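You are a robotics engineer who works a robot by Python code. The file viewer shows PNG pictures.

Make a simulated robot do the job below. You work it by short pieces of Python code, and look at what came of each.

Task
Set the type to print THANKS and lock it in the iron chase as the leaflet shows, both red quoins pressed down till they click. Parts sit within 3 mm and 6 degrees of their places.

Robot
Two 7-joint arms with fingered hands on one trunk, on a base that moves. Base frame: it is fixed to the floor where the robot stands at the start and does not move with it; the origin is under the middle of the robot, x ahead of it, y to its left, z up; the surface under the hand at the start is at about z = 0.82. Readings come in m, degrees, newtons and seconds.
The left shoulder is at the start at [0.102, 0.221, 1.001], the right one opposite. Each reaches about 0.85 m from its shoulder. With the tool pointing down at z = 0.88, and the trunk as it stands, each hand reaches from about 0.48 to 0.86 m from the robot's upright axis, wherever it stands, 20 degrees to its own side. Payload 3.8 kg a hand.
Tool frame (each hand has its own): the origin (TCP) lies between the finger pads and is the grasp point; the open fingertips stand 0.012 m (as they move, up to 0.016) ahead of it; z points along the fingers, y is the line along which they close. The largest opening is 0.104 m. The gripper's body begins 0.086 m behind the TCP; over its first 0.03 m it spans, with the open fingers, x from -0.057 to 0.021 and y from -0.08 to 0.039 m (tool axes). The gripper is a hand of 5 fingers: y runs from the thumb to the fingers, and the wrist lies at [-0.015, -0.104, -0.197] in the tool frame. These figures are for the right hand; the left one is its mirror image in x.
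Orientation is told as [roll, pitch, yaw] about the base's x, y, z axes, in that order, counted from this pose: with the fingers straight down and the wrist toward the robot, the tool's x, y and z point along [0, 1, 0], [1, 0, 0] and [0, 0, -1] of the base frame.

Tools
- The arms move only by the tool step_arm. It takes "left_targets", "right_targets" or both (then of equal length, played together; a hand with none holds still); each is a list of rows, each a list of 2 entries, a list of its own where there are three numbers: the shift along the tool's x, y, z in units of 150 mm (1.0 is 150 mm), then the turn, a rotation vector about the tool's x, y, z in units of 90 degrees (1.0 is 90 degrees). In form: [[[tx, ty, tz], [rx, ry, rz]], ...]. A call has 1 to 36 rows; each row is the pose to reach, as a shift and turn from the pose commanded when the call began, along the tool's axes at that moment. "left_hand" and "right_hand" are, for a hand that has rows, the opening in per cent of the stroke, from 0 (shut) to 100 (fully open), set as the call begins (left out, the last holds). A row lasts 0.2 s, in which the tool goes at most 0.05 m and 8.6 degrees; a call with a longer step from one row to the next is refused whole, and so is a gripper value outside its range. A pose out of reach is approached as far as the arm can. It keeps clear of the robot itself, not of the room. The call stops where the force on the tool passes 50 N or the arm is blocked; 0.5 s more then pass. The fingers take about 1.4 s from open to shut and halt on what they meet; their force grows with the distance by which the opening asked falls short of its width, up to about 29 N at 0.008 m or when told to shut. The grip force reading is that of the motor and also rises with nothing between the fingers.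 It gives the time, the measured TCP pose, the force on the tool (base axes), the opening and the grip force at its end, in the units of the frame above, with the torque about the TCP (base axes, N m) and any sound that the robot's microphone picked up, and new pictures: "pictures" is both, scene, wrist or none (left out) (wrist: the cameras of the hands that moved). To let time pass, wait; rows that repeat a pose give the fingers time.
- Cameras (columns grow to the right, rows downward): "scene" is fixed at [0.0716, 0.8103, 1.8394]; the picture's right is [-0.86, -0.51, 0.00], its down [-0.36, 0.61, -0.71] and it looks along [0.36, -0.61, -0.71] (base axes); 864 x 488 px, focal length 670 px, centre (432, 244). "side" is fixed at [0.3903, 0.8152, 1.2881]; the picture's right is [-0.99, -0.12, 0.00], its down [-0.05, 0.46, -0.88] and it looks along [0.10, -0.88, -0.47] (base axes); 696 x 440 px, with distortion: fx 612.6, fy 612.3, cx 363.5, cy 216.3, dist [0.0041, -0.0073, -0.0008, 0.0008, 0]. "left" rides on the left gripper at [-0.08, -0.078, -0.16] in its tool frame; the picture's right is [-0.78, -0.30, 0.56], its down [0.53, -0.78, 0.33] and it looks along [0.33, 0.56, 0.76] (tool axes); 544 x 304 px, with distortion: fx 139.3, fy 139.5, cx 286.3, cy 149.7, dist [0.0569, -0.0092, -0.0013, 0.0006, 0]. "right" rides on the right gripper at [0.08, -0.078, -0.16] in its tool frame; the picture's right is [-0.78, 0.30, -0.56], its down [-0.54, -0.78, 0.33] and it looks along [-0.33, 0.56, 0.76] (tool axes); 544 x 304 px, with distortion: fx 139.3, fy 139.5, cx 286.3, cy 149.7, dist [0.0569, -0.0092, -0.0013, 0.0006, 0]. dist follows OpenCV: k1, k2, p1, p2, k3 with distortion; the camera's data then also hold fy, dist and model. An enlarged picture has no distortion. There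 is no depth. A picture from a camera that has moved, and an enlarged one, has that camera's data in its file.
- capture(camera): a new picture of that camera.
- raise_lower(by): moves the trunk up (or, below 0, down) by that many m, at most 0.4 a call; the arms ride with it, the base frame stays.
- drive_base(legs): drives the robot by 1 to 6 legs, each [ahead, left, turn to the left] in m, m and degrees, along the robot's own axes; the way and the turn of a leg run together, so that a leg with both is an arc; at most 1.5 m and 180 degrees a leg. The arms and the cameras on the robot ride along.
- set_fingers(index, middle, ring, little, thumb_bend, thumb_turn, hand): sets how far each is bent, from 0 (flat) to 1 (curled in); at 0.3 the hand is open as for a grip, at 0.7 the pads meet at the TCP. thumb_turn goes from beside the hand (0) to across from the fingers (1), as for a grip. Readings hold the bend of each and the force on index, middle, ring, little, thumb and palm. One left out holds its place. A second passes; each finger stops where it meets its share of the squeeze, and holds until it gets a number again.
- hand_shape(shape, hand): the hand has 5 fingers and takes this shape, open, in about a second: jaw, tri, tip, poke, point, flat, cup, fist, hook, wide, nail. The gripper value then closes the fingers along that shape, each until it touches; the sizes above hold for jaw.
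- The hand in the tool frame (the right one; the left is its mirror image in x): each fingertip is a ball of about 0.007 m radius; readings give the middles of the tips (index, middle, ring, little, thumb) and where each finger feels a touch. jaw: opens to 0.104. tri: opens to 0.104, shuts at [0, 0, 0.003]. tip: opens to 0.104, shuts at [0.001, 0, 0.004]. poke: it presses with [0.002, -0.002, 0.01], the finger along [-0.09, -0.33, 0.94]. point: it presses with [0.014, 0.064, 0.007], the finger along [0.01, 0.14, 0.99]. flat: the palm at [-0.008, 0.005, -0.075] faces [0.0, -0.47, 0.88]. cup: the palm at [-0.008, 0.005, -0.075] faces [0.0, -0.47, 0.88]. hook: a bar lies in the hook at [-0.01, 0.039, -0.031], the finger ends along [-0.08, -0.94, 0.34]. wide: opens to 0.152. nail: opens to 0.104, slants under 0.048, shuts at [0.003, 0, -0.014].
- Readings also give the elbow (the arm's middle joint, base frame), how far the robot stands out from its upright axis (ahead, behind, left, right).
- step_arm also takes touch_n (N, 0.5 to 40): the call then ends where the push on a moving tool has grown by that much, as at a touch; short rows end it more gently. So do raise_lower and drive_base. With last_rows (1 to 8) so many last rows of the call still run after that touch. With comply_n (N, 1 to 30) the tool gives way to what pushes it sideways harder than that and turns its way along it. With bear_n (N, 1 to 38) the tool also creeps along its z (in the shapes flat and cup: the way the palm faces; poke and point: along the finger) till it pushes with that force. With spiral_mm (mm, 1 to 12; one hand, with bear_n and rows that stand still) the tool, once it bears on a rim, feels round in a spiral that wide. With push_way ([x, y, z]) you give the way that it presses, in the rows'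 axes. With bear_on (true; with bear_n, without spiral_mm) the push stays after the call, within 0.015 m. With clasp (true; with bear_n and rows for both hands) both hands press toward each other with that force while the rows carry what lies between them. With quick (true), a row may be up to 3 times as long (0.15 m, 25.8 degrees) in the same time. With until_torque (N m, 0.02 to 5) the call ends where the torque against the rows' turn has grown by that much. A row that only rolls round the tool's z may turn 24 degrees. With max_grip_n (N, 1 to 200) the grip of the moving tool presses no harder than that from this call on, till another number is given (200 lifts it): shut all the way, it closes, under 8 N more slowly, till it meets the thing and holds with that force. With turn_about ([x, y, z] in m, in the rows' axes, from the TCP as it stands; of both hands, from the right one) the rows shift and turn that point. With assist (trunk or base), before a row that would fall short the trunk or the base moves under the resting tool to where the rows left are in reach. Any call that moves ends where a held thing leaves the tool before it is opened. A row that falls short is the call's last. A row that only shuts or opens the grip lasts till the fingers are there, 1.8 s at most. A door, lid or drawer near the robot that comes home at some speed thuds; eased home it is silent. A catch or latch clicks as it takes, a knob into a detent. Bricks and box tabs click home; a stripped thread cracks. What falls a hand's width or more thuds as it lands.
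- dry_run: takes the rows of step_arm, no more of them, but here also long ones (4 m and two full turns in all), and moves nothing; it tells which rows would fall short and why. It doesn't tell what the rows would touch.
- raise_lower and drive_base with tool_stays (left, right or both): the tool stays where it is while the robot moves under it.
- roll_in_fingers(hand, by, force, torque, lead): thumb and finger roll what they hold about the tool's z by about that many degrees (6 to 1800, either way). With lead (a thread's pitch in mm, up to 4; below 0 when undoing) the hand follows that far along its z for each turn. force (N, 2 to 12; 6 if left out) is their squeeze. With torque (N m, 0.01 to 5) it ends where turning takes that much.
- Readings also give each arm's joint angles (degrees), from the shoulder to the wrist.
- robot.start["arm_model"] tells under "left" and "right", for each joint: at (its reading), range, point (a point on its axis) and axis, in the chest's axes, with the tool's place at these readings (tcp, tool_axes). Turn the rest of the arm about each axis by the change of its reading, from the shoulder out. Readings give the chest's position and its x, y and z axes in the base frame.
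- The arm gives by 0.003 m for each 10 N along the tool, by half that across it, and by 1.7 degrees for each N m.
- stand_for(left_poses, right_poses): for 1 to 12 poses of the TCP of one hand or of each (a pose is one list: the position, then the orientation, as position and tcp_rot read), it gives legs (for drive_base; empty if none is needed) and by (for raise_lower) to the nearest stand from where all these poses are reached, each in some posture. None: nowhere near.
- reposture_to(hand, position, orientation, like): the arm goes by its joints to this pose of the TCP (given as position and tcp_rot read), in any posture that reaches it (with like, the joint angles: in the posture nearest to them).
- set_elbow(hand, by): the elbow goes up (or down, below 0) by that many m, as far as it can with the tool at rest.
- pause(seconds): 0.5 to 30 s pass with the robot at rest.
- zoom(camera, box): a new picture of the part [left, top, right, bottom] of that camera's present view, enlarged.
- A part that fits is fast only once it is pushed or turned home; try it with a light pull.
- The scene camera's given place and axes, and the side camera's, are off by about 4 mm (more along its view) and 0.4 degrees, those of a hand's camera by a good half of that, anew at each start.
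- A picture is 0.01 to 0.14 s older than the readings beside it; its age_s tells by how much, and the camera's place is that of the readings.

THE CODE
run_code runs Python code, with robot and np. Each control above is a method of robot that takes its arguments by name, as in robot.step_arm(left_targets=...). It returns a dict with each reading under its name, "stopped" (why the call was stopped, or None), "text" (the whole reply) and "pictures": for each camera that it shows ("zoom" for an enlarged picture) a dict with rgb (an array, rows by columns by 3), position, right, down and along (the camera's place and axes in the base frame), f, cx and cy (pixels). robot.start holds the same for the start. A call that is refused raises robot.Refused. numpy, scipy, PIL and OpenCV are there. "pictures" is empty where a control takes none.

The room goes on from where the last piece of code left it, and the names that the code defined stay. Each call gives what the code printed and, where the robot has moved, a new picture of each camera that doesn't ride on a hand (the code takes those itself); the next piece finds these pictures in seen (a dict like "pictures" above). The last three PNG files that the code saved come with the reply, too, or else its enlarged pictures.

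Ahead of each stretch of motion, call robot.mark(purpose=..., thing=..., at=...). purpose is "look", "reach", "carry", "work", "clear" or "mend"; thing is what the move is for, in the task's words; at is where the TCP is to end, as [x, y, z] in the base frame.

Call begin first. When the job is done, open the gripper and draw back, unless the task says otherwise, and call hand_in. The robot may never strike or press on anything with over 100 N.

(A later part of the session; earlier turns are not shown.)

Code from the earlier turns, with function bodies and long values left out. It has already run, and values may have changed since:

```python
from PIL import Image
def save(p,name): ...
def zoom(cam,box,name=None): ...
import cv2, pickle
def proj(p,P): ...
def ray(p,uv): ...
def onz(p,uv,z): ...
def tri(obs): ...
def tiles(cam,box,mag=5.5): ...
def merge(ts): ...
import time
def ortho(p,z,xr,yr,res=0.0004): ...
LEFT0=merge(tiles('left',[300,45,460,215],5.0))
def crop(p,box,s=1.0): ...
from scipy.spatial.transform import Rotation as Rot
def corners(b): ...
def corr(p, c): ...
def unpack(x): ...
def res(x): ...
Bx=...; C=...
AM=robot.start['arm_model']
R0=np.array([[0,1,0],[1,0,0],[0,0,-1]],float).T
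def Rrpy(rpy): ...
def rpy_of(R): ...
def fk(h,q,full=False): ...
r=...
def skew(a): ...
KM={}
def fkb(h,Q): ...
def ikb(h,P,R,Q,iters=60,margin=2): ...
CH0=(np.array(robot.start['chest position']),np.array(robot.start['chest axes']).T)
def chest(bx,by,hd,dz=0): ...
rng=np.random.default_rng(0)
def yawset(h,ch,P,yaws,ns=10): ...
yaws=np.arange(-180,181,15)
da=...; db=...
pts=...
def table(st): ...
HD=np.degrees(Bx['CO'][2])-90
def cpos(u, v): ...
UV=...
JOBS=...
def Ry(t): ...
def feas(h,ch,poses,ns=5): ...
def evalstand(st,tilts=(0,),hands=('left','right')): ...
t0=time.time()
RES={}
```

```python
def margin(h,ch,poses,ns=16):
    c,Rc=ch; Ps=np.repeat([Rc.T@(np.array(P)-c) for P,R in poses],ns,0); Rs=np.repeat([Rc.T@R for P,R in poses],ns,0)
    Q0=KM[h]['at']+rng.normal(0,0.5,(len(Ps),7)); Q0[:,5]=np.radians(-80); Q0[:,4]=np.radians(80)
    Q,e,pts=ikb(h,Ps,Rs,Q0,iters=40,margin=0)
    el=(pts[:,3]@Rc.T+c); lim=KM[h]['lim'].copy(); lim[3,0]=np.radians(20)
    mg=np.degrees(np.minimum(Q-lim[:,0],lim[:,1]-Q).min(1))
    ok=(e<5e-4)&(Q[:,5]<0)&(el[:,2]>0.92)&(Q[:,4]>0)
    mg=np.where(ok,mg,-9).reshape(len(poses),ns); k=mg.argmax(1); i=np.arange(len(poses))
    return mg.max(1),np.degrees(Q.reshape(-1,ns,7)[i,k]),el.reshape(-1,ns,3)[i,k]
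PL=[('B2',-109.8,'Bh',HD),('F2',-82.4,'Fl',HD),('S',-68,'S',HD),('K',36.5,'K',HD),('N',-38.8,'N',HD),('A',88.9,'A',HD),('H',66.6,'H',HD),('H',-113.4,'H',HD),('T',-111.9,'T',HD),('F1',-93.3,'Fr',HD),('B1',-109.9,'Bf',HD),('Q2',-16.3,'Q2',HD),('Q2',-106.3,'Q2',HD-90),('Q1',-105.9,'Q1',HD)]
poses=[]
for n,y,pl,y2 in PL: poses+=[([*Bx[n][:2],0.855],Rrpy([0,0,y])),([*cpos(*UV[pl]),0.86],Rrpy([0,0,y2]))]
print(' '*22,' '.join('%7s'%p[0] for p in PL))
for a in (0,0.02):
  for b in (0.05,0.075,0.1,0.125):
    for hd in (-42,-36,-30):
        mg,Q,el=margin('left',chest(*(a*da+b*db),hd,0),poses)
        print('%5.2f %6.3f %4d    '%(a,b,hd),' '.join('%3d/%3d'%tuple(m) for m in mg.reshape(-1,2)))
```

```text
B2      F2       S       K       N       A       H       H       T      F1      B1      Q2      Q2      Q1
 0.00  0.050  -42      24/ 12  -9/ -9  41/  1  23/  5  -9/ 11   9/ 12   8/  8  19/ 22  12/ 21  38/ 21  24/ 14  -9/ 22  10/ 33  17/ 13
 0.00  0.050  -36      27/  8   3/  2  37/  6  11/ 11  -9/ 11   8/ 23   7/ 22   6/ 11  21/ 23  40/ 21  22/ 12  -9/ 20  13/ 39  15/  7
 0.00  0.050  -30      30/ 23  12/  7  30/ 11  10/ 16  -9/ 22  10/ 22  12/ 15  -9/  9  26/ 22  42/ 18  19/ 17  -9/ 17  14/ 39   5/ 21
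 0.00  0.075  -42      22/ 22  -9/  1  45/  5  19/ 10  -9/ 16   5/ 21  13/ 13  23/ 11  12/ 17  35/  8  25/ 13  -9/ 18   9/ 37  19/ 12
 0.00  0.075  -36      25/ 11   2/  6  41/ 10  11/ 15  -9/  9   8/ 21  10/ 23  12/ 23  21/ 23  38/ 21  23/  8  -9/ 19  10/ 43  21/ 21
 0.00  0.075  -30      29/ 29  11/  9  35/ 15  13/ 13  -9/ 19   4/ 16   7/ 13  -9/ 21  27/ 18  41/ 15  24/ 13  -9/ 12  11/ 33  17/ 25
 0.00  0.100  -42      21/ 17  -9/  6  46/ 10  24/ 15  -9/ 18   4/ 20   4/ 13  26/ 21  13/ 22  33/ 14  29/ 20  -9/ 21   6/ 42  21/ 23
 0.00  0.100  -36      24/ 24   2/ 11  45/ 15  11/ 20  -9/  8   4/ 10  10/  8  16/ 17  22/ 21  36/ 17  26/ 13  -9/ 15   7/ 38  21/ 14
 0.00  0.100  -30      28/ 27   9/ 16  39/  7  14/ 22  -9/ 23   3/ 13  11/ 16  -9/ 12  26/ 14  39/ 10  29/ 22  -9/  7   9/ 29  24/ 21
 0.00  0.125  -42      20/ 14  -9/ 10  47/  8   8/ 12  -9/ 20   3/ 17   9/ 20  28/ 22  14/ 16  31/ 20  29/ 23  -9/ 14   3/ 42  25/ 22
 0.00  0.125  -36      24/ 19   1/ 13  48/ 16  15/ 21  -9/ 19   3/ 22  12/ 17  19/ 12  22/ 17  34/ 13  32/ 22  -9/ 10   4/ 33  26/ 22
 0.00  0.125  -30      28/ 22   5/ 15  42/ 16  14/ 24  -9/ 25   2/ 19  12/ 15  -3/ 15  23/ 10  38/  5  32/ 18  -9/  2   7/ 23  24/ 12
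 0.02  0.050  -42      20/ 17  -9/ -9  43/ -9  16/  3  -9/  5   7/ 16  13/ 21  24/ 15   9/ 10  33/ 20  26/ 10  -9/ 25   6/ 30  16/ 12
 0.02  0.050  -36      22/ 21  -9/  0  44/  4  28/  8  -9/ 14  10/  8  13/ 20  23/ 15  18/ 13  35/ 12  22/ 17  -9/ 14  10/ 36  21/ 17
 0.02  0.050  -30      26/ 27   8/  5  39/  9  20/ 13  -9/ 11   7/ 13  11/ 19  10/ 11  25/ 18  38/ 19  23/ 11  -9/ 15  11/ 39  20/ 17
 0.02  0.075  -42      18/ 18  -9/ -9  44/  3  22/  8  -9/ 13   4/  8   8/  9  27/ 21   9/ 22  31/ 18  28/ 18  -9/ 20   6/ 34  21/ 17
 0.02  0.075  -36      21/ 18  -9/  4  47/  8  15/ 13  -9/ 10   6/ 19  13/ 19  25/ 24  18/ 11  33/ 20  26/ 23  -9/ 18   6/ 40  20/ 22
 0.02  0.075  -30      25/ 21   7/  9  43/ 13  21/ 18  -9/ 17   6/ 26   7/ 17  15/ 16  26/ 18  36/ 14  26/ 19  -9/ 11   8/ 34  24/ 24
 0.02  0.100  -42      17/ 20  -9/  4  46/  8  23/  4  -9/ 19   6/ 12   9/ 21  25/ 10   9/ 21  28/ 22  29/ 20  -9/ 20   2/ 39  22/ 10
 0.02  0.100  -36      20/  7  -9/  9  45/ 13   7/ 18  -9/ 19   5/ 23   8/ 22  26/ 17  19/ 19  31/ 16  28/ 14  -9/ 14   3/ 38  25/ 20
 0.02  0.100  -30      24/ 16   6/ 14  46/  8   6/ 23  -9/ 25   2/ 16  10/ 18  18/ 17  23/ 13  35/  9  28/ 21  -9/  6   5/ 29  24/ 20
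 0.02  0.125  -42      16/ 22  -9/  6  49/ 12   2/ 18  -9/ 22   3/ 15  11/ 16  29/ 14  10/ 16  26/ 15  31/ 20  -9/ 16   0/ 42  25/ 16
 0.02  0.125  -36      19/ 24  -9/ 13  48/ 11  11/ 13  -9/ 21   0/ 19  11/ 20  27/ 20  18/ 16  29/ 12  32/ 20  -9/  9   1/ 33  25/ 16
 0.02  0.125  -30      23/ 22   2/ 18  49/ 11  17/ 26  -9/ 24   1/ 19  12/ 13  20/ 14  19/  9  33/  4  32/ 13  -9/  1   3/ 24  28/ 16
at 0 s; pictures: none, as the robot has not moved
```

```python
print(' '*22,' '.join('%7s'%p[0] for p in PL))
for a in (-0.06,-0.04,-0.02):
  for b in (0.04,0.07,0.1):
    for hd in (-42,-36,-30):
        mg,Q,el=margin('left',chest(*(a*da+b*db),hd,0),poses,ns=24)
        print('%5.2f %6.3f %4d    '%(a,b,hd),' '.join('%3d/%3d'%tuple(m) for m in mg.reshape(-1,2)))
for st in ((-0.02,0.07,-35),(0,0.09,-33)):
  for t in (-20,-10,0,10,20):
    mg,Q,el=margin('left',chest(*(st[0]*da+st[1]*db),st[2],0),[(P,R@Ry(t)) for P,R in poses],ns=24)
    print(st,'%3d'%t,' '.join('%3d/%3d'%tuple(m) for m in mg.reshape(-1,2)))
```

```text
B2      F2       S       K       N       A       H       H       T      F1      B1      Q2      Q2      Q1
-0.06  0.040  -42      37/ 15   6/  4  -5/  7  24/ 11  -9/ 12   1/ 19  11/ 13  -9/ 16  22/ 23  40/  7  17/  5  -9/ 12  22/ 42  -9/ 16
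-0.06  0.040  -36      37/ 19  14/  9  -9/ 12  21/ 17  -9/ 12  11/ 16   4/ 19  -9/ 17  23/ 24  39/ 22  17/ 20  -9/ 27  25/ 48  -9/ 22
-0.06  0.040  -30      38/ 26  24/ 14  -9/ 13  17/ 22  -9/ 27  10/ 26  -9/ 20  -9/ 14  26/ 23  39/ 23  21/ 28  -9/ 20  27/ 39  -9/ 26
-0.06  0.070  -42      36/ 21  12/  8  13/ 12  27/ 16  -9/ 16  11/ 23  15/ 22  -9/ 22  23/ 22  42/ 28  19/ 15  -9/ 15  20/ 47  -9/ 21
-0.06  0.070  -36      40/ 25  14/ 13   0/ 17  24/ 15  -9/ 26  13/ 26  -2/ 15  -9/ 29  27/ 18  41/ 25  21/ 23  -9/ 17  21/ 43  -9/ 18
-0.06  0.070  -30      40/ 29  22/ 19  -9/ 22  19/ 25  -9/ 18   8/ 24  -9/ 26  -9/ 26  28/ 22  41/ 17  23/ 28  -9/ 14  23/ 32  -9/ 26
-0.06  0.100  -42      35/ 19   5/ 13  22/ 13  18/ 12  -9/ 18   8/ 14  12/ 21  -9/ 20  23/ 23  43/ 25  23/ 21  -9/ 21  16/ 47  -9/ 16
-0.06  0.100  -36      38/ 20  14/ 18  13/ 22  18/ 10  -9/ 18  10/ 22  -9/ 21  -9/ 22  28/ 23  42/ 20  26/ 24  -9/ 17  18/ 37  -9/ 22
-0.06  0.100  -30      40/ 20  17/ 20  -9/ 27  17/ 16  -9/ 22   6/ 26  -9/ 21  -9/ 21  30/ 16  44/ 11  25/ 25  -9/  8  21/ 27  -9/ 25
-0.04  0.040  -42      34/ 18   2/  1  18/  4  31/  8  -9/ 14  13/ 20   9/ 20  -9/ 18  19/ 22  40/ 17  18/ 16  -9/ 26  18/ 38  -9/ 14
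-0.04  0.040  -36      37/ 24  11/  6  10/  9  26/ 14  -9/ 14  13/ 16  11/ 24  -9/ 18  25/ 23  38/ 24  20/ 13  -9/ 23  21/ 44  -9/ 17
-0.04  0.040  -30      38/ 27  20/ 11  -9/ 15  19/ 19  -9/ 17  13/ 21   1/ 22  -9/ 19  25/ 20  41/ 21  20/ 26  -9/ 19  23/ 40  -9/  9
-0.04  0.070  -42      32/ 22   1/  5  27/  9  20/ 13  -9/ 19  11/ 24  10/ 21  -9/ 18  20/ 21  42/ 24  19/ 20  -9/ 17  16/ 43  -9/ 19
-0.04  0.070  -36      35/ 20  10/ 11  20/ 14  18/ 14  -9/ 25  12/ 23  11/ 23  -9/ 13  26/ 17  42/ 24  24/ 18  -9/ 21  17/ 43  -9/ 23
-0.04  0.070  -30      39/ 31  19/ 16   8/ 20  14/ 24  -9/ 26  11/ 28  -9/ 22  -9/ 19  28/ 21  43/ 17  24/ 26  -9/ 14  19/ 34  -9/ 18
-0.04  0.100  -42      30/ 20   1/ 10  33/ 14  22/ 19  -9/ 11   6/ 12   9/ 20  -9/ 18  20/ 23  42/ 23  23/ 21  -9/ 23  13/ 47  12/  9
-0.04  0.100  -36      33/ 28  10/ 13  27/ 15  14/ 18  -9/ 24   8/ 12  15/ 16  -9/ 25  27/ 22  44/ 19  27/ 24  -9/ 17  14/ 37   0/  7
-0.04  0.100  -30      38/ 26  14/ 21  17/ 14  22/ 26  -9/ 26   7/ 21  -9/ 20  -9/ 21  29/ 15  44/ 11  28/ 24  -9/  8  16/ 28  -9/ 21
-0.02  0.040  -42      29/ 20  -9/ -9  30/  2  29/  6  -9/ 11   7/ 18  12/ 18  -9/ 22  16/ 21  40/ 20  22/ 14  -9/ 21  14/ 34  -9/ 13
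-0.02  0.040  -36      32/ 23   7/  3  25/  7  23/ 11  -9/ 15  10/ 23  13/ 19  -9/ 19  24/ 24  41/  9  22/ 19  -9/ 25  18/ 41  -9/ 18
-0.02  0.040  -30      36/ 23  16/  8  16/ 12  18/ 16  -9/ 22  13/ 11  17/ 23  -9/ 23  25/ 11  41/ 21  23/ 24  -9/ 19  19/ 40  -9/ 22
-0.02  0.070  -42      27/ 19  -9/  3  36/  6  28/  9  -9/ 16   9/ 23   6/ 22   4/ 21  16/ 23  40/ 22  26/ 10  -9/ 17  13/ 40  15/ 19
-0.02  0.070  -36      30/ 23   6/  8  31/ 12  25/ 16  -9/ 11   9/ 23   7/ 11  -9/ 18  24/ 17  42/ 23  23/ 20  -9/ 20  14/ 44   7/ 23
-0.02  0.070  -30      34/ 18  16/ 13  24/ 15  13/ 13  -9/ 19   9/ 28  10/ 22  -9/ 23  27/ 20  44/ 17  26/ 23  -9/ 14  16/ 34  -9/ 23
-0.02  0.100  -42      25/ 22  -9/  8  41/ 12  27/ 15  -9/ 17   5/ 19   6/ 22  12/ 16  16/ 22  37/ 24  28/ 16  -9/ 21   9/ 46  22/ 24
-0.02  0.100  -36      29/ 26   6/ 13  36/ 11  11/ 20  -9/ 22   5/ 24  13/ 25  -9/ 18  25/ 22  40/ 18  27/ 23  -9/ 16  10/ 37  20/ 26
-0.02  0.100  -30      33/ 26  11/ 18  29/ 22  20/ 15  -9/ 26   5/ 21  14/ 20  -9/ 17  29/ 15  44/ 11  30/ 23  -9/  8  13/ 28   9/ 22
(-0.02, 0.07, -35) -20  28/ 19  19/ -9  -9/  1  28/  5  -9/ 10  -9/ 16  22/ 22  -9/ 22  18/ 28  30/ 33  10/ 12  -9/ 32  27/ 41  -9/ 10
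(-0.02, 0.07, -35) -10  34/ 25  13/  3   6/  6  19/ 11  -9/ 17   1/ 23  16/ 29  -9/ 20  22/ 16  36/ 19  16/ 18  -9/ 26  20/ 42  -9/ 17
(-0.02, 0.07, -35)   0  31/ 25   8/  8  30/ 12  24/ 17  -9/ 22   9/ 19  11/ 23  -9/ 25  26/ 18  42/ 18  23/ 15  -9/ 18  14/ 42   5/ 24
(-0.02, 0.07, -35)  10  23/ 20   1/ 15  45/  7  19/ 16  -9/ 14  12/ 19   1/ 13  20/ 15  21/ 15  35/ 16  31/ 16  -9/ 13   8/ 41  28/ 18
(-0.02, 0.07, -35)  20  16/ 15  -9/ 18  57/ 15  11/ 14  -9/  7   6/ 16  -9/ 14  39/ 14  14/ 12  27/  8  40/ 14  -9/  6   2/ 37  38/ 14
(0, 0.09, -33) -20  30/ 21  18/ -9  -9/  3  23/  7  -9/ 13   1/ 19   7/ 26  -9/ 26  20/ 31  30/ 28   8/ 14  -9/ 25  21/ 35  -9/ 14
(0, 0.09, -33) -10  34/ 20  13/  5  25/  9  14/ 14  -9/ 20  -9/ 20  12/ 29  -9/ 28  24/ 25  39/ 22  17/ 22  -9/ 19  15/ 35  -9/ 21
(0, 0.09, -33)   0  27/ 26   7/ 11  41/ 14  23/ 20  -9/ 24   2/ 18  12/ 17   6/ 13  25/ 19  38/ 16  26/ 24  -9/ 13   9/ 35  19/ 18
(0, 0.09, -33)  10  19/ 13   0/ 18  50/  8  10/ 20  -9/ 17  10/ 19   7/ 17  31/ 17  21/ 12  30/  9  34/ 19  -9/  6   3/ 34  31/ 16
(0, 0.09, -33)  20  12/ 12  -9/ 16  58/ 12   6/  7  -9/ 17   6/ 14  -9/ 10  44/ 10  13/  6  22/  2  42/ 10  -9/ -9  -9/ 33  41/ 13
at 0 s; pictures: none, as the robot has not moved
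```

```python
tl=(0,10,20,-10)
print(' '*17,' '.join('%7s'%p[0] for p in PL))
for a in (-0.02,0.0):
  for b in (0.0,0.025,0.05,0.075):
    for hd in (-28,-22,-16):
        ch=chest(*(a*da+b*db),hd,0)
        mg,Q,el=margin('left',ch,[(P,R@Ry(t)) for t in tl for P,R in poses],ns=14)
        m=mg.reshape(len(tl),-1,2).min(2); k=np.where(m[0]>=8,0,m.argmax(0))
        print('%5.2f %6.3f %4d'%(a,b,hd),' '.join('%3d@%-3d'%(m[k[i],i],tl[k[i]]) for i in range(m.shape[1])))
print('right hand')
PR=[('N',-38.8,'N',HD),('Q2',-16.3,'Q2',HD),('A',88.9,'A',HD),('F1',86.7,'Fr',HD),('B2',70.2,'Bh',HD),('Q2',73.7,'Q2',HD+90)]
pr=[]
for n,y,pl,y2 in PR: pr+=[([*Bx[n][:2],0.855],Rrpy([0,0,y])),([*cpos(*UV[pl]),0.86],Rrpy([0,0,y2]))]
for st in ((0,0.09,-33),(0,0.1,-30),(-0.02,0.1,-30),(-0.02,0.09,-35)):
    mg,Q,el=margin('right',chest(*(st[0]*da+st[1]*db),st[2],0),pr,ns=24); print(st,' '.join('%s %3d/%3d'%(p[0],*m) for p,m in zip(PR,mg.reshape(-1,2))))
    mg,Q,el=margin('left',chest(*(st[0]*da+st[1]*db),st[2],0),[([*Bx['N'][:2],0.855],Rrpy([0,0,141.2]))],ns=60); print(mg,Q)
```

```text
B2      F2       S       K       N       A       H       H       T      F1      B1      Q2      Q2      Q1
-0.02  0.000  -28  16@0     9@10    6@20   15@10   -9@0    11@0    17@0    16@20   15@0    14@0    18@0    -9@0    25@0    12@20 
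-0.02  0.000  -22  25@0    10@0    17@20   17@0     1@-10   9@0    19@-10  -7@20   23@0    19@0    18@0    -9@0    27@0     9@20 
-0.02  0.000  -16  27@0    15@0    12@20   22@0     4@-10   8@0     6@-10  -9@0    17@0    13@0    15@0     2@-10  27@0    -9@0  
-0.02  0.025  -28  26@0     8@0    12@10   16@0    -9@0    10@10   15@0    16@20   22@0    22@0    16@0    -9@0    22@0     8@20 
-0.02  0.025  -22  24@0    13@0    20@10   15@0    -9@0     6@0    21@-10   7@20   19@0    15@0    17@0    -9@0    24@0     7@20 
-0.02  0.025  -16  21@0    11@0     5@20   25@0     2@-10   8@0     3@-10  -9@0    12@0     8@0    16@0    -9@0    22@0     5@20 
-0.02  0.050  -28   8@0    12@0    15@0    18@0    -9@0    10@0    10@0    12@20   21@0    18@0    19@0    -9@0    19@0    10@10 
-0.02  0.050  -22  27@0    17@0    22@10   21@0    -9@0     6@10   15@-10   6@20   15@0    10@0    22@0    -9@0    21@0    10@20 
-0.02  0.050  -16  21@0    22@0    10@10   13@0     0@-10   6@10   -8@-10  -9@0    13@-10   9@-10  18@0    -9@0    17@0     5@20 
-0.02  0.075  -28  25@0    16@0    17@0    23@0    -9@0     7@0    11@0     7@20   17@0    13@0    26@0    -9@0    16@0    18@10 
-0.02  0.075  -22  22@0    17@0    23@10   21@0    -9@0    10@0    20@-10   1@20   10@0    12@-10  17@0    -9@0    19@0    12@10 
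-0.02  0.075  -16  16@0    19@0    17@10   21@0    -9@0    11@0    -9@0    -9@0     9@-10   4@-10  14@0    -9@0    12@0     0@20 
 0.00  0.000  -28  23@0     7@10   14@20    9@0    -9@0    13@0    12@0    11@20   22@0    25@0    16@0    -9@0    21@0    11@20 
 0.00  0.000  -22  28@0    12@20   15@10   11@0    -9@0     6@-10  13@0    14@20   13@0    16@0    14@0    -9@0    24@0    17@20 
 0.00  0.000  -16  29@0    12@0    10@10   19@0     0@-10   9@0    22@-10  -8@20   17@0    12@0    15@0    -9@0    27@0    12@20 
 0.00  0.025  -28  26@0     9@10    8@0    13@0    -9@0    12@0    10@0    16@20   22@0    19@0    21@0    -9@0    18@0     9@20 
 0.00  0.025  -22  17@0    10@0     8@0    17@0    -9@0     9@0    12@0    10@20   19@0    14@0    22@0    -9@0    20@0    12@20 
 0.00  0.025  -16  24@0    15@0    19@20   16@0    -9@0     9@0    16@-10   3@20   12@0    14@-10  13@0    -9@0    23@0     8@20 
 0.00  0.050  -28  17@0     9@0    13@0    15@0    -9@0     9@0    13@0    13@10   20@0    15@0    26@0    -9@0    15@0    21@10 
 0.00  0.050  -22  26@0    14@0    17@0    19@0    -9@0     5@0    11@0     6@20   14@0    10@0    23@0    -9@0    18@0     9@20 
 0.00  0.050  -16  20@0    19@0    25@10   14@0    -9@0     5@0    19@-10  -9@0    13@-10   9@-10  18@0    -9@0    18@0     4@20 
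 0.00  0.075  -28  26@0    13@0    17@0     9@0    -9@0     6@10    9@0    14@10   16@0    13@0    24@0    -9@0    12@0    13@0  
 0.00  0.075  -22  22@0    13@0    19@0    21@0    -9@0     6@0    12@-10   1@20    9@0    11@-10  19@0    -9@0    15@0    12@10 
 0.00  0.075  -16  16@0    16@0    19@10   24@0    -9@0     7@10   14@-10  -9@0     8@-10   4@-10  13@0    -9@0    13@0     6@10 
right hand
(0, 0.09, -33) N  -9/  8 Q2  -9/ 10 A  -9/  7 F1  -9/  9 B2  15/ 14 Q2   5/ 32
[17.4786] [[  -1.5446  127.5914   21.0769  126.5214  139.7419  -97.0252 -144.3547]]
(0, 0.1, -30) N  -9/  5 Q2  -9/  8 A   2/  5 F1  -9/  7 B2  21/ 11 Q2  11/ 33
[9.265] [[ 152.6748   60.3969 -128.917   123.6687  133.887  -105.735  -132.8897]]
(-0.02, 0.1, -30) N  -9/  9 Q2  -9/ 12 A  -9/  9 F1  -9/ 11 B2  19/ 16 Q2  11/ 33
[10.9687] [[ 157.3834   55.1446 -136.0313  119.2857  135.4526 -103.3838 -138.4898]]
(-0.02, 0.09, -35) N  -9/ 14 Q2  -9/ 16 A  -9/ 13 F1  -9/ 15 B2   8/ 20 Q2   1/ 31
[16.8596] [[  -0.5214  126.874    18.251   123.7812  138.7502  -98.1404 -146.0243]]
at 0 s; pictures: none, as the robot has not moved
```

```python
def margin2(h,ch,poses,ns=10):
    c,Rc=ch; Ps=np.repeat([Rc.T@(np.array(P)-c) for P,R in poses],ns,0); Rs=np.repeat([Rc.T@R for P,R in poses],ns,0)
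    Q0=np.radians([90,60,-30,100,80,-70,0])+rng.normal(0,1,(len(Ps),7))*np.radians([35,25,35,15,25,20,50])
    Q,e,pts=ikb(h,Ps,Rs,Q0,iters=30,margin=0)
    el=(pts[:,3]@Rc.T+c); lim=KM[h]['lim'].copy(); lim[3,0]=np.radians(20); lim[5,0]-=np.radians(5); lim[3,1]+=np.radians(3)
    mg=np.degrees(np.minimum(Q-lim[:,0],lim[:,1]-Q).min(1))
    ok=(e<5e-4)&(Q[:,5]<0)&(el[:,2]>0.92)&(Q[:,4]>0)
    mg=np.where(ok,mg,-9).reshape(len(poses),ns); k=mg.argmax(1); i=np.arange(len(poses))
    return mg.max(1),np.degrees(Q.reshape(-1,ns,7)[i,k]),el.reshape(-1,ns,3)[i,k]
OPT={'left':[('B2',-109.8,'Bh',HD),('F2',-82.4,'Fl',HD),('S',-68,'S',HD),('K',36.5,'K',HD),('N',-38.8,'N',HD),('A',88.9,'A',HD),('H',66.6,'H',HD),('H',-113.4,'H',HD),('T',-111.9,'T',HD),('F1',-93.3,'Fr',HD),('B1',-109.9,'Bf',HD),('Q2',-106.3,'Q2',HD-90),('Q1',-105.9,'Q1',HD),('Q1',-15.9,'Q1',HD-90)],
'right':[('N',-38.8,'N',HD),('Q2',-16.3,'Q2',HD),('A',88.9,'A',HD),('F1',86.7,'Fr',HD),('B2',70.2,'Bh',HD),('Q2',73.7,'Q2',HD+90)]}
def best(st,tl=(0,12,-12,22)):
    ch=chest(*(st[0]*da+st[1]*db),st[2],st[3] if len(st)>3 else 0); out={}
    for h in OPT:
        ps=[]
        for t in tl:
            for n,y,pl,y2 in OPT[h]: ps+=[([*Bx[n][:2],0.855],Rrpy([0,0,y])@Ry(t)),([*cpos(*UV[pl]),0.86],Rrpy([0,0,y2])@Ry(t))]
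        m=margin2(h,ch,ps)[0].reshape(len(tl),-1,2).min(2)
        for i,o in enumerate(OPT[h]):
            for j,t in enumerate(tl):
                sc=min(m[j,i],14)-abs(t)*0.1
                if o[0] not in out or sc>out[o[0]][0]: out[o[0]]=(sc,h[0],round(o[1]),t)
    return out
t0=time.time()
for a in (-0.02,0.0):
  for b in (0.07,0.1,0.13,0.16,0.19):
    for hd in (-35,-29,-23,-17):
        o=best((a,b,hd)); w=min(v[0] for v in o.values())
        print('%5.2f %5.2f %4d  %3d'%(a,b,hd,w),' '.join('%s:%d%s%d'%(n,v[0],v[1],v[3]) for n,v in o.items()))
print(time.time()-t0)
```

```text
-0.02  0.07  -35   -9 B2:13l0 F2:6l0 S:12l12 K:11l-12 N:-9l0 A:12l12 H:13l0 T:14l0 F1:14l0 B1:14l0 Q2:14l0 Q1:14l0
-0.02  0.07  -29    2 B2:14l0 F2:14l0 S:12l12 K:14l0 N:2r22 A:8l0 H:14l0 T:14l0 F1:14l0 B1:14l0 Q2:14l0 Q1:14l0
-0.02  0.07  -23    4 B2:14l0 F2:12l-12 S:12l12 K:13l0 N:4r12 A:10l0 H:12l-12 T:12l-12 F1:12l-12 B1:14l0 Q2:14l0 Q1:14l0
-0.02  0.07  -17   -9 B2:14l0 F2:14l0 S:12l12 K:14l0 N:-9l0 A:10l0 H:7l-12 T:11l-12 F1:7l-12 B1:14l0 Q2:14r0 Q1:14l0
-0.02  0.10  -35    2 B2:14l0 F2:8l-12 S:14l0 K:12l12 N:2r22 A:11l12 H:14l0 T:14l0 F1:14l0 B1:14l0 Q2:14l0 Q1:14l0
-0.02  0.10  -29    8 B2:14l0 F2:14l0 S:14l0 K:12l-12 N:8r22 A:8r-12 H:12l-12 T:14l0 F1:12l-12 B1:14l0 Q2:14l0 Q1:14l0
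-0.02  0.10  -23    4 B2:14l0 F2:14l0 S:14l0 K:12l-12 N:4r12 A:6r0 H:12l-12 T:12l-12 F1:8l-12 B1:14l0 Q2:14l0 Q1:14l0
-0.02  0.10  -17   -9 B2:12l-12 F2:14l0 S:12l12 K:14l0 N:-9l0 A:7l0 H:-5l-12 T:5l-12 F1:5r0 B1:12l-12 Q2:14r0 Q1:14l0
-0.02  0.13  -35    7 B2:14l0 F2:11l-12 S:14l0 K:12l12 N:7r22 A:7l12 H:14l0 T:14l0 F1:12l-12 B1:14l0 Q2:12l-12 Q1:14l0
-0.02  0.13  -29    9 B2:14l0 F2:12l-12 S:14l0 K:14l0 N:9r22 A:9r-12 H:12l-12 T:12l-12 F1:10l-12 B1:14l0 Q2:14l0 Q1:14l0
-0.02  0.13  -23    5 B2:14l0 F2:12l-12 S:14l0 K:12l-12 N:5r0 A:6r12 H:12l-12 T:7l-12 F1:6r-12 B1:12l-12 Q2:14r0 Q1:14l0
-0.02  0.13  -17   -9 B2:12l-12 F2:14l0 S:12l12 K:14l0 N:1r22 A:4l0 H:-9l0 T:0l-12 F1:7r0 B1:11l-12 Q2:14r0 Q1:14l0
-0.02  0.16  -35    9 B2:14l0 F2:11l-12 S:14l0 K:14l0 N:11r22 A:9r-12 H:11l0 T:12l-12 F1:12l-12 B1:14l0 Q2:13r0 Q1:14l0
-0.02  0.16  -29    8 B2:14l0 F2:12l-12 S:14l0 K:12l-12 N:11r22 A:11r0 H:12l-12 T:8l-12 F1:9r-12 B1:13l0 Q2:14r0 Q1:14l0
-0.02  0.16  -23    0 B2:13r0 F2:12l-12 S:14l0 K:14l0 N:6r22 A:8r12 H:6l-12 T:0l-12 F1:12r0 B1:12l-12 Q2:14r0 Q1:14l0
-0.02  0.16  -17   -9 B2:11r22 F2:12l-12 S:7l0 K:12l-12 N:3r22 A:6r22 H:-9l0 T:-9l0 F1:10r0 B1:4l-12 Q2:14r0 Q1:14l0
-0.02  0.19  -35    5 B2:14l0 F2:7l-12 S:12l12 K:12l12 N:12r12 A:12r-12 H:9l0 T:10l-12 F1:5l-12 B1:14l0 Q2:14r0 Q1:14l0
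-0.02  0.19  -29    2 B2:14r0 F2:9l-12 S:14l0 K:14l0 N:11r22 A:12r0 H:8l-12 T:2l-12 F1:12r-12 B1:12l-12 Q2:14r0 Q1:14l0
-0.02  0.19  -23   -9 B2:14r0 F2:11l-12 S:14l0 K:12l-12 N:8r22 A:11r22 H:-9l0 T:-9l0 F1:14r0 B1:6l-12 Q2:14r0 Q1:14l0
-0.02  0.19  -17   -9 B2:12r12 F2:12l-12 S:10l0 K:11l-12 N:5r22 A:9r22 H:-9l0 T:-9l0 F1:13r0 B1:0l-12 Q2:14r0 Q1:12l0
 0.00  0.07  -35   -9 B2:14l0 F2:3l0 S:12l12 K:14l0 N:-9l0 A:10l12 H:12l12 T:14l0 F1:14l0 B1:12l12 Q2:13l0 Q1:14l0
 0.00  0.07  -29    1 B2:14l0 F2:12l0 S:14l0 K:12l12 N:1r22 A:10l12 H:11l12 T:14l0 F1:14l0 B1:12l12 Q2:14l0 Q1:14l0
 0.00  0.07  -23   -9 B2:14l0 F2:14l0 S:14l0 K:14l0 N:-9l0 A:9l12 H:12l-12 T:12l-12 F1:12l-12 B1:14l0 Q2:14l0 Q1:14l0
 0.00  0.07  -17   -9 B2:14l0 F2:14l0 S:12l12 K:14l0 N:-9l0 A:8l0 H:12l-12 T:10l-12 F1:6l-12 B1:14l0 Q2:14l0 Q1:14l0
 0.00  0.10  -35    1 B2:14l0 F2:6l-12 S:13l0 K:12l12 N:1r22 A:8l22 H:14l0 T:14l0 F1:14l0 B1:12l-12 Q2:12l-12 Q1:14l0
 0.00  0.10  -29    5 B2:14l0 F2:12l0 S:14l0 K:14l0 N:5r22 A:8l12 H:13l0 T:13l0 F1:12l-12 B1:14l0 Q2:13r0 Q1:14l0
 0.00  0.10  -23   -9 B2:14l0 F2:13l0 S:14l0 K:14l0 N:-9l0 A:6l12 H:12l-12 T:12l-12 F1:8l-12 B1:14l0 Q2:14l0 Q1:14l0
 0.00  0.10  -17   -9 B2:12l-12 F2:14l0 S:14l0 K:12l12 N:-9l0 A:4l0 H:10l-12 T:5l-12 F1:0l-12 B1:12l-12 Q2:14r0 Q1:14l0
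 0.00  0.13  -35    7 B2:14l0 F2:9l-12 S:14l0 K:12l-12 N:7r22 A:9l12 H:14l0 T:14l0 F1:12l-12 B1:14l0 Q2:12l-12 Q1:14l0
 0.00  0.13  -29    5 B2:14l0 F2:10l-12 S:14l0 K:12l0 N:5r12 A:7r0 H:12l0 T:12l-12 F1:9l-12 B1:14l0 Q2:14r0 Q1:14l0
 0.00  0.13  -23    1 B2:14l0 F2:12l-12 S:14l0 K:10l12 N:1r22 A:2r12 H:12l-12 T:6l-12 F1:7r0 B1:12l-12 Q2:14r0 Q1:14l0
 0.00  0.13  -17   -9 B2:12l-12 F2:12l-12 S:14l0 K:13l0 N:-9l0 A:0l0 H:4l-12 T:0l-12 F1:4r12 B1:10l-12 Q2:14r0 Q1:14l0
 0.00  0.16  -35    8 B2:14l0 F2:8l-12 S:14l0 K:12l12 N:11r22 A:10r-12 H:14l0 T:12l-12 F1:11l-12 B1:14l0 Q2:14r0 Q1:14l0
 0.00  0.16  -29    7 B2:14l0 F2:9l-12 S:12l12 K:12l12 N:7r22 A:7r0 H:12l-12 T:8l-12 F1:8r-12 B1:12l-12 Q2:14r0 Q1:14l0
 0.00  0.16  -23    0 B2:12l-12 F2:11l-12 S:14l0 K:14l0 N:2r22 A:6r22 H:6l-12 T:0l-12 F1:9r0 B1:11l-12 Q2:14r0 Q1:14l0
 0.00  0.16  -17   -9 B2:7r22 F2:12l-12 S:14l0 K:12l-12 N:-9l0 A:2r22 H:-9l0 T:-9l0 F1:10r12 B1:4l-12 Q2:14r0 Q1:14l0
 0.00  0.19  -35    4 B2:14l0 F2:4l-12 S:14l0 K:8l-12 N:12r12 A:12r0 H:9l0 T:10l-12 F1:7r-12 B1:14l0 Q2:14r0 Q1:14l0
 0.00  0.19  -29    2 B2:14r0 F2:6l-12 S:14l0 K:14l0 N:9r22 A:10r12 H:7l-12 T:2l-12 F1:10r0 B1:12l-12 Q2:14r0 Q1:14l0
 0.00  0.19  -23   -9 B2:11r12 F2:8l-12 S:14l0 K:12l-12 N:5r22 A:8r22 H:0l-12 T:-9l0 F1:12r0 B1:5l-12 Q2:14r0 Q1:14l0
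 0.00  0.19  -17   -9 B2:10r22 F2:11l-12 S:9l0 K:11l-12 N:1r22 A:6r22 H:-9l0 T:-9l0 F1:12r12 B1:-1l-12 Q2:14r0 Q1:13l0
30.348883867263794
at 0 s; pictures: none, as the robot has not moved
```

```python
def pk(n,y,z=0.85): return [*map(float,Bx[n][:2]),z,0,0,float(y)]
def pl(n,y=None,z=0.855): return [*map(float,cpos(*UV[n])),z,0,0,float(HD if y is None else y)]
hard=[pk('N',-38.8),pk('F2',-82.4),pk('S',-68),pk('H',66.6),pk('A',88.9),pl('T'),pl('Fr'),pk('Q1',-105.9),pl('Fl'),pk('K',36.5),pk('T',-111.9)]
print(robot.stand_for(left_poses=hard)['text'])
def tostand(ps,st):
    o=st[0]*da+st[1]*db; Rz=Rot.from_euler('z',-st[2],degrees=True).as_matrix()
    return [[*map(float,Rz@(np.array(p[:3])-[*o,0])),p[3],p[4],p[5]-st[2]] for p in ps]
for st in ((0,0.03,-25),(0,0.07,-29),(0,0.1,-33),(0.04,0.08,-30)):
    print(st)
    for nm,p in zip('N F2 S H A Tp Frp Q1 Flp K T'.split(),hard):
        r=robot.stand_for(left_poses=tostand([p],st)); print('  ',nm,r['legs'],r['by'])
    r=robot.stand_for(left_poses=tostand(hard,st)); print('  all',r['text'])
```

```text
legs: None
by: None
(0, 0.03, -25)
   N [[-0.075, 0.0, 0.0]] 0.0
   F2 [] 0.0
   S [[0.075, 0.15, 0.0]] 0.0
   H [[0.075, 0.0, 0.0], [0.0, 0.0, -15.0]] 0.0
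   A [] 0.0
   Tp [] 0.0
   Frp [] 0.0
   Q1 [[0.075, 0.15, 0.0]] 0.0
   Flp [] 0.0
   K [] 0.0
   T [] 0.0
  all legs: [[0.075, 0.15, 0.0], [0.0, 0.0, -60.0]]
by: 0.3
(0, 0.07, -29)
   N [] 0.2
   F2 [] 0.0
   S [[0.075, 0.075, 0.0]] 0.0
   H [[0.075, 0.0, 0.0], [0.0, 0.0, -15.0]] 0.0
   A [] 0.0
   Tp [] 0.1
   Frp [] 0.0
   Q1 [[0.075, 0.15, 0.0]] 0.0
   Flp [] 0.0
   K [] 0.0
   T [] 0.0
  all legs: [[0.075, 0.15, 0.0], [0.0, 0.0, -60.0]]
by: 0.3
(0, 0.1, -33)
   N [] 0.2
   F2 [] 0.0
   S [[0.075, 0.0, 0.0]] 0.0
   H [[0.075, 0.0, 0.0]] 0.0
   A [] 0.0
   Tp [] -0.1
   Frp [[0.075, 0.0, 0.0]] 0.0
   Q1 [[0.075, 0.075, 0.0]] 0.0
   Flp [] 0.0
   K [] 0.0
   T [] 0.0
  all legs: [[0.075, 0.15, 0.0], [0.0, 0.0, -60.0]]
by: 0.3
(0.04, 0.08, -30)
   N [] 0.2
   F2 [] 0.0
   S [[0.075, 0.0, 0.0]] 0.0
   H [[0.075, 0.0, 0.0]] 0.0
   A [] 0.0
   Tp [] 0.0
   Frp [] 0.0
   Q1 [[0.075, 0.075, 0.0]] 0.0
   Flp [] 0.0
   K [] 0.0
   T [] 0.0
  all legs: [[0.075, 0.15, 0.0], [0.0, 0.0, -60.0]]
by: 0.3
at 0 s; pictures: scene, side
```

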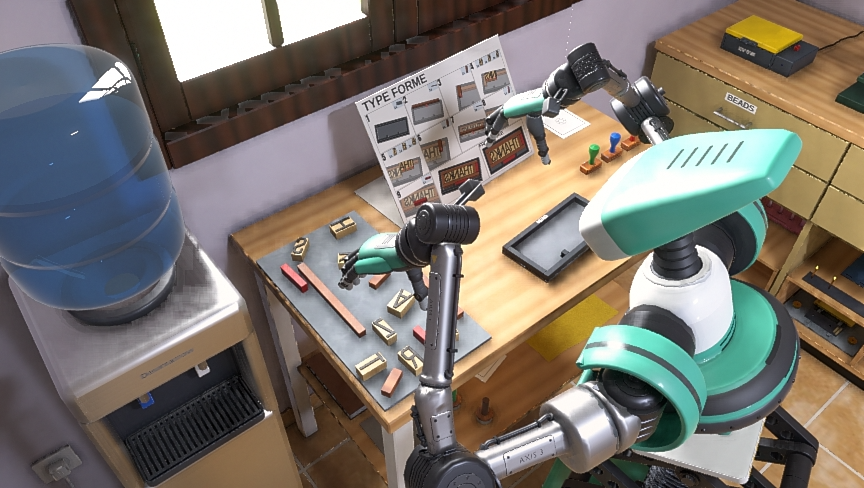

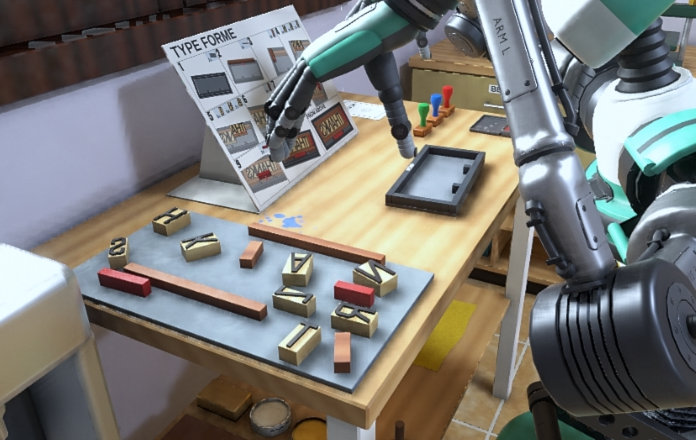

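```python
LAST=dict(robot.start)
def pose(h,r=None):
    r=r or LAST; return np.array(r[h+'_position']),Rrpy(r[h+'_tcp_rot'])
CMD={h:pose(h) for h in ('left','right')}
def rows_from(base,ps):
    P0,Rb=base; out=[]; prev=np.zeros(3)
    for P,R in ps:
        rv=Rot.from_matrix(Rb.T@R).as_rotvec(); n=np.linalg.norm(rv)
        if n>1e-6:
            alt=rv*(n-2*np.pi)/n
            if np.linalg.norm(alt-prev)<np.linalg.norm(rv-prev): rv=alt
        prev=rv
        out.append([[float(v) for v in Rb.T@(np.array(P)-P0)/0.15],[float(v) for v in rv/(np.pi/2)]])
    return out
def dry(ps,st=None,h='left'):
    if st: ps=tostand(ps,st)
    return robot.dry_run(**{h+'_targets':rows_from(CMD[h],[(p[:3],Rrpy(p[3:])) for p in ps])})
st=(0,0.07,-29)
for n,y,p,y2 in OPT['left']:
    mid=[0.55,0.0,0.93,0,0,(y+HD)/2]
    r=dry([mid,pk(n,y,0.9),pk(n,y,0.84),pk(n,y,0.9),mid,pl(p,y2,0.9),pl(p,y2,0.845)],st)
    print(n,y,r['text'])
print(r.keys())
```

```text
B2 -109.8 every row is in reach
left fingertips at the last pose, as now bent (base frame): [[0.539, -0.062, 0.842], [0.536, -0.046, 0.841], [0.532, -0.029, 0.845], [0.525, -0.015, 0.864], [0.424, -0.087, 0.843]]
F2 -82.4 every row is in reach
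left fingertips at the last pose, as now bent (base frame): [[0.481, 0.029, 0.842], [0.477, 0.045, 0.841], [0.474, 0.062, 0.845], [0.467, 0.076, 0.864], [0.366, 0.005, 0.843]]
S -68 every row is in reach
left fingertips at the last pose, as now bent (base frame): [[0.486, 0.009, 0.842], [0.482, 0.026, 0.841], [0.479, 0.042, 0.845], [0.472, 0.056, 0.864], [0.371, -0.015, 0.843]]
K 36.5 every row is in reach
left fingertips at the last pose, as now bent (base frame): [[0.492, -0.016, 0.842], [0.489, 0.001, 0.841], [0.486, 0.017, 0.845], [0.479, 0.031, 0.864], [0.378, -0.04, 0.843]]
N -38.8 left hand would fall short: row 2, 3, 4, 5 (row 2: joint 4 at its end (1 is at the shoulder); short by 0.096 m and 7.0 degrees; another posture of the arm reaches the last pose; with assist the robot looks for a place from which the rows are in reach)
left fingertips at the last pose, as now bent (base frame): [[0.5, -0.046, 0.842], [0.497, -0.03, 0.841], [0.494, -0.013, 0.845], [0.487, 0.001, 0.864], [0.386, -0.07, 0.843]]
A 88.9 every row is in reach
left fingertips at the last pose, as now bent (base frame): [[0.509, -0.078, 0.842], [0.506, -0.062, 0.841], [0.502, -0.045, 0.845], [0.495, -0.031, 0.864], [0.394, -0.102, 0.843]]
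H 66.6 left hand would fall short: row 6, 7 (row 6: the arm would meet the other arm; short by 0.027 m and 3.0 degrees; another posture of the arm reaches the last pose; with assist the robot looks for a place from which the rows are in reach)
left fingertips at the last pose, as now bent (base frame): [[0.517, -0.108, 0.842], [0.514, -0.092, 0.841], [0.51, -0.075, 0.845], [0.503, -0.061, 0.864], [0.402, -0.133, 0.843]]
H -113.4 left hand would fall short: row 2, 3, 4, 6, 7 (row 2: the arm is stretched; short by 0.01 m and 2.0 degrees; another posture of the arm reaches the last pose; with assist the robot looks for a place from which the rows are in reach)
left fingertips at the last pose, as now bent (base frame): [[0.517, -0.108, 0.842], [0.514, -0.092, 0.841], [0.51, -0.075, 0.845], [0.503, -0.061, 0.864], [0.402, -0.133, 0.843]]
T -111.9 left hand would fall short: row 6, 7 (row 6: the arm would meet the other arm; short by 0.044 m and 6.0 degrees; another posture of the arm reaches the last pose; with assist the robot looks for a place from which the rows are in reach)
left fingertips at the last pose, as now bent (base frame): [[0.524, -0.136, 0.842], [0.521, -0.119, 0.841], [0.517, -0.102, 0.845], [0.511, -0.088, 0.864], [0.409, -0.16, 0.843]]
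F1 -93.3 left hand would fall short: row 6, 7 (row 6: the arm would meet the other arm; short by 0.066 m and 7.0 degrees; another posture of the arm reaches the last pose; with assist the robot looks for a place from which the rows are in reach)
left fingertips at the last pose, as now bent (base frame): [[0.53, -0.157, 0.842], [0.526, -0.14, 0.841], [0.523, -0.123, 0.845], [0.516, -0.11, 0.864], [0.415, -0.181, 0.843]]
B1 -109.9 every row is in reach
left fingertips at the last pose, as now bent (base frame): [[0.475, -0.079, 0.842], [0.471, -0.063, 0.841], [0.468, -0.046, 0.845], [0.461, -0.032, 0.864], [0.36, -0.104, 0.843]]
Q2 -106.3 every row is in reach
left fingertips at the last pose, as now bent (base frame): [[0.485, -0.239, 0.842], [0.502, -0.236, 0.841], [0.519, -0.232, 0.845], [0.532, -0.225, 0.864], [0.461, -0.124, 0.843]]
Q1 -105.9 every row is in reach
left fingertips at the last pose, as now bent (base frame): [[0.46, -0.083, 0.842], [0.456, -0.067, 0.841], [0.453, -0.05, 0.845], [0.446, -0.036, 0.864], [0.345, -0.108, 0.843]]
Q1 -15.9 every row is in reach
left fingertips at the last pose, as now bent (base frame): [[0.411, -0.15, 0.842], [0.428, -0.147, 0.841], [0.445, -0.143, 0.845], [0.458, -0.137, 0.864], [0.387, -0.035, 0.843]]
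dict_keys(['stopped', 'text', 'every row is in reach', 'left fingertips at the last pose, as now bent (base frame)', 'pictures'])
at 0 s; pictures: scene, side
```

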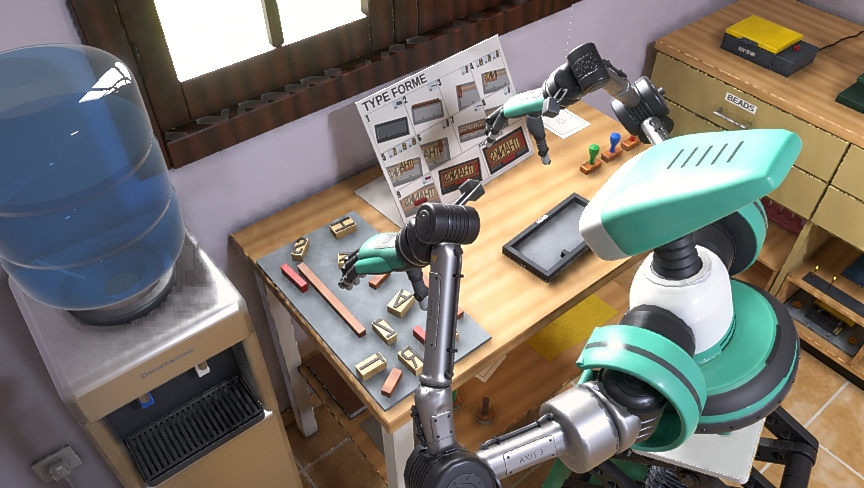

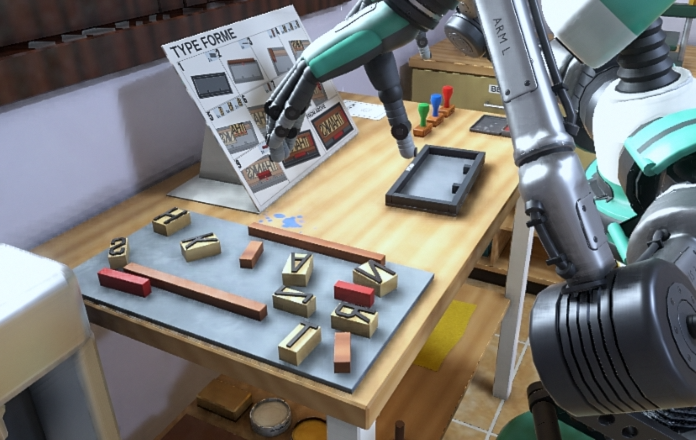

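```python
sc=corr(robot.start['pictures']['scene'],C['scene']); sd=corr(robot.start['pictures']['side'],C['side'])
for n,a,b in (('leaf TL',(355,103),(162,44)),('leaf TR',(497,35),(293,5)),('leaf BR',(535,159),(358,133)),('foot BL',(355,192),(167,193)),('yellow corner',(549,361),(437,372))):
    print(n,tri([(sc,a),(sd,b)]))
print('leaf BL',onz(sd,(259,211),0.822), onz(corr(LEFT0,C['left']),(590,131),0.822))
for n,u in (('table FL',(388,428)),('table BL',(230,234)),('table front',(630,272))):
    P=onz(sc,u,0.822); print(n,P,'a,b',P[:2]@da,P[:2]@db)
print('stamps',[onz(sc,u,0.83) for u in ((590,168),(612,156),(632,144))])
print('pad',[onz(sd,u,0.825) for u in ((470,128),(508,135),(484,115))])
for y in (141.2,-218.8):
    print(y,dry([[0.55,0.0,0.93,0,0,(y+HD)/2],pk('N',y,0.9),pk('N',y,0.84),pk('N',y,0.9),[0.5,0.0,0.93,0,0,(y+HD)/2],pl('N',HD,0.9),pl('N',HD,0.845)],st)['text'].split('\n')[0])
zoom('scene',[380,250,830,488],'a'); zoom('side',[300,200,696,440],'b'); zoom('left',[300,150,544,304],'c')
```

```text
leaf TL (array([ 0.8057, -0.0978,  1.0885]), [0.0, 0.0])
leaf TR (array([ 0.69  , -0.5006,  1.0865]), [0.8, 0.8])
leaf BR (array([ 0.543 , -0.445 ,  0.8262]), [5.7, 5.7])
foot BL (array([ 0.8443, -0.112 ,  0.827 ]), [1.0, 1.0])
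yellow corner (array([ 0.3512, -0.2506,  0.3433]), [1.4, 1.4])
leaf BL [ 0.6694 -0.0715  0.822 ] [ 0.6667 -0.0627  0.822 ]
table FL [0.4387 0.355  0.822 ] a,b 0.2924898849560097 0.4825599205976641
table BL [0.999  0.1398 0.822 ] a,b 0.8926212988657212 0.46995190629331285
table front [ 0.2096 -0.2005  0.822 ] a,b 0.2651600043504776 -0.11760410434916065
stamps [array([ 0.4063, -0.4722,  0.83  ]), array([ 0.3776, -0.5444,  0.83  ]), array([ 0.352 , -0.6171,  0.83  ])]
pad [array([ 0.303 , -0.5141,  0.825 ]), array([ 0.2227, -0.4767,  0.825 ]), array([ 0.2663, -0.61  ,  0.825 ])]
141.2 left hand would fall short: row 2, 3, 4, 5 (row 2: joint 1, 7 at its end (1 is at the shoulder); short by 0.099 m and 45.0 degrees; another posture of the arm reaches the last pose; with assist the robot looks for a place from which the rows are in reach)
-218.8 every row is in reach
at 0 s; pictures: scene, side, a.png, b.png, c.png
```

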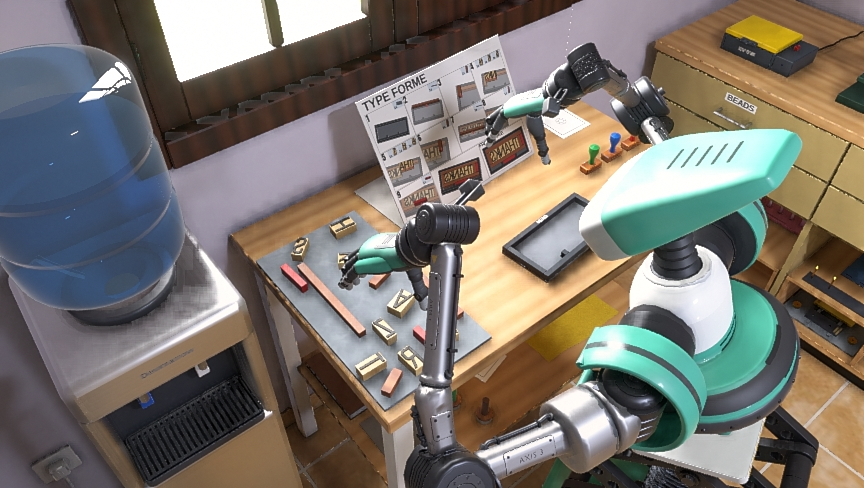

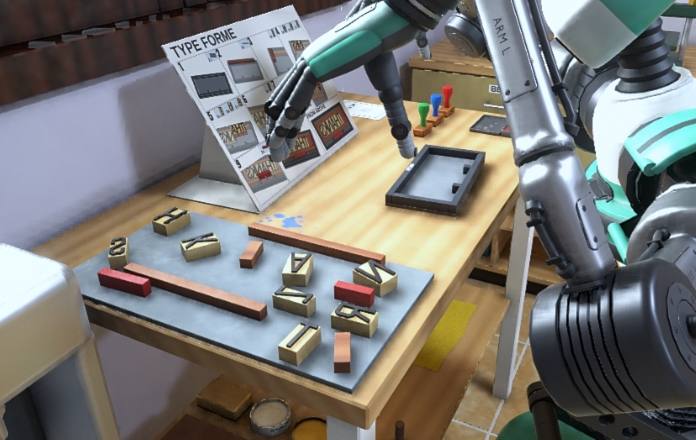

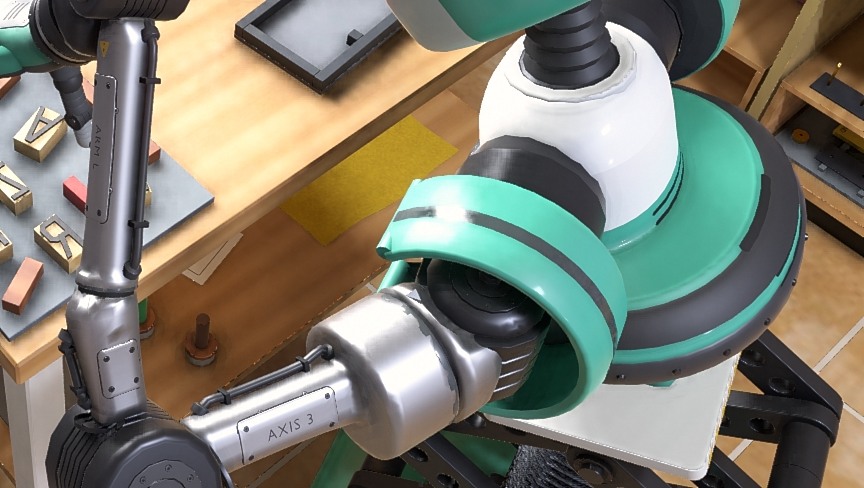

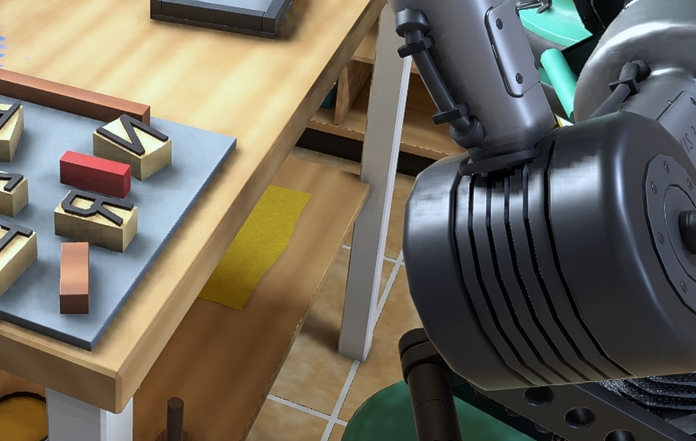

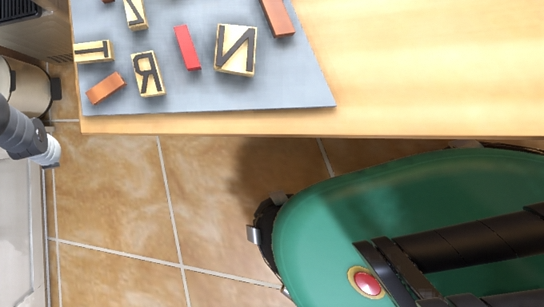

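```python
pl_=zoom('left',[300,130,544,304]); pr_=zoom('right',[0,130,260,304]); ps_=zoom('side',[300,200,696,440])
ims=[]
for p,c in ((pl_,'left'),(pr_,'right'),(ps_,'side')):
    im=ortho(corr(p,C[c]),0.22,(-0.3,0.6),(-0.6,0.6),0.0015).copy()
    for x in np.arange(-0.3,0.61,0.1): cv2.line(im,(0,int((0.6-x)/0.0015)),(800,int((0.6-x)/0.0015)),(255,255,255) if abs(x)>.01 else (255,0,0),1)
    for y in np.arange(-0.6,0.61,0.1): cv2.line(im,(int((0.6-y)/0.0015),0),(int((0.6-y)/0.0015),600),(255,255,255) if abs(y)>.01 else (255,0,0),1)
    ims.append(im)
for im,n in zip(ims,'abc'): Image.fromarray(im).save(n+'.png')
```

```text
at 0 s; pictures: a.png, b.png, c.png
```

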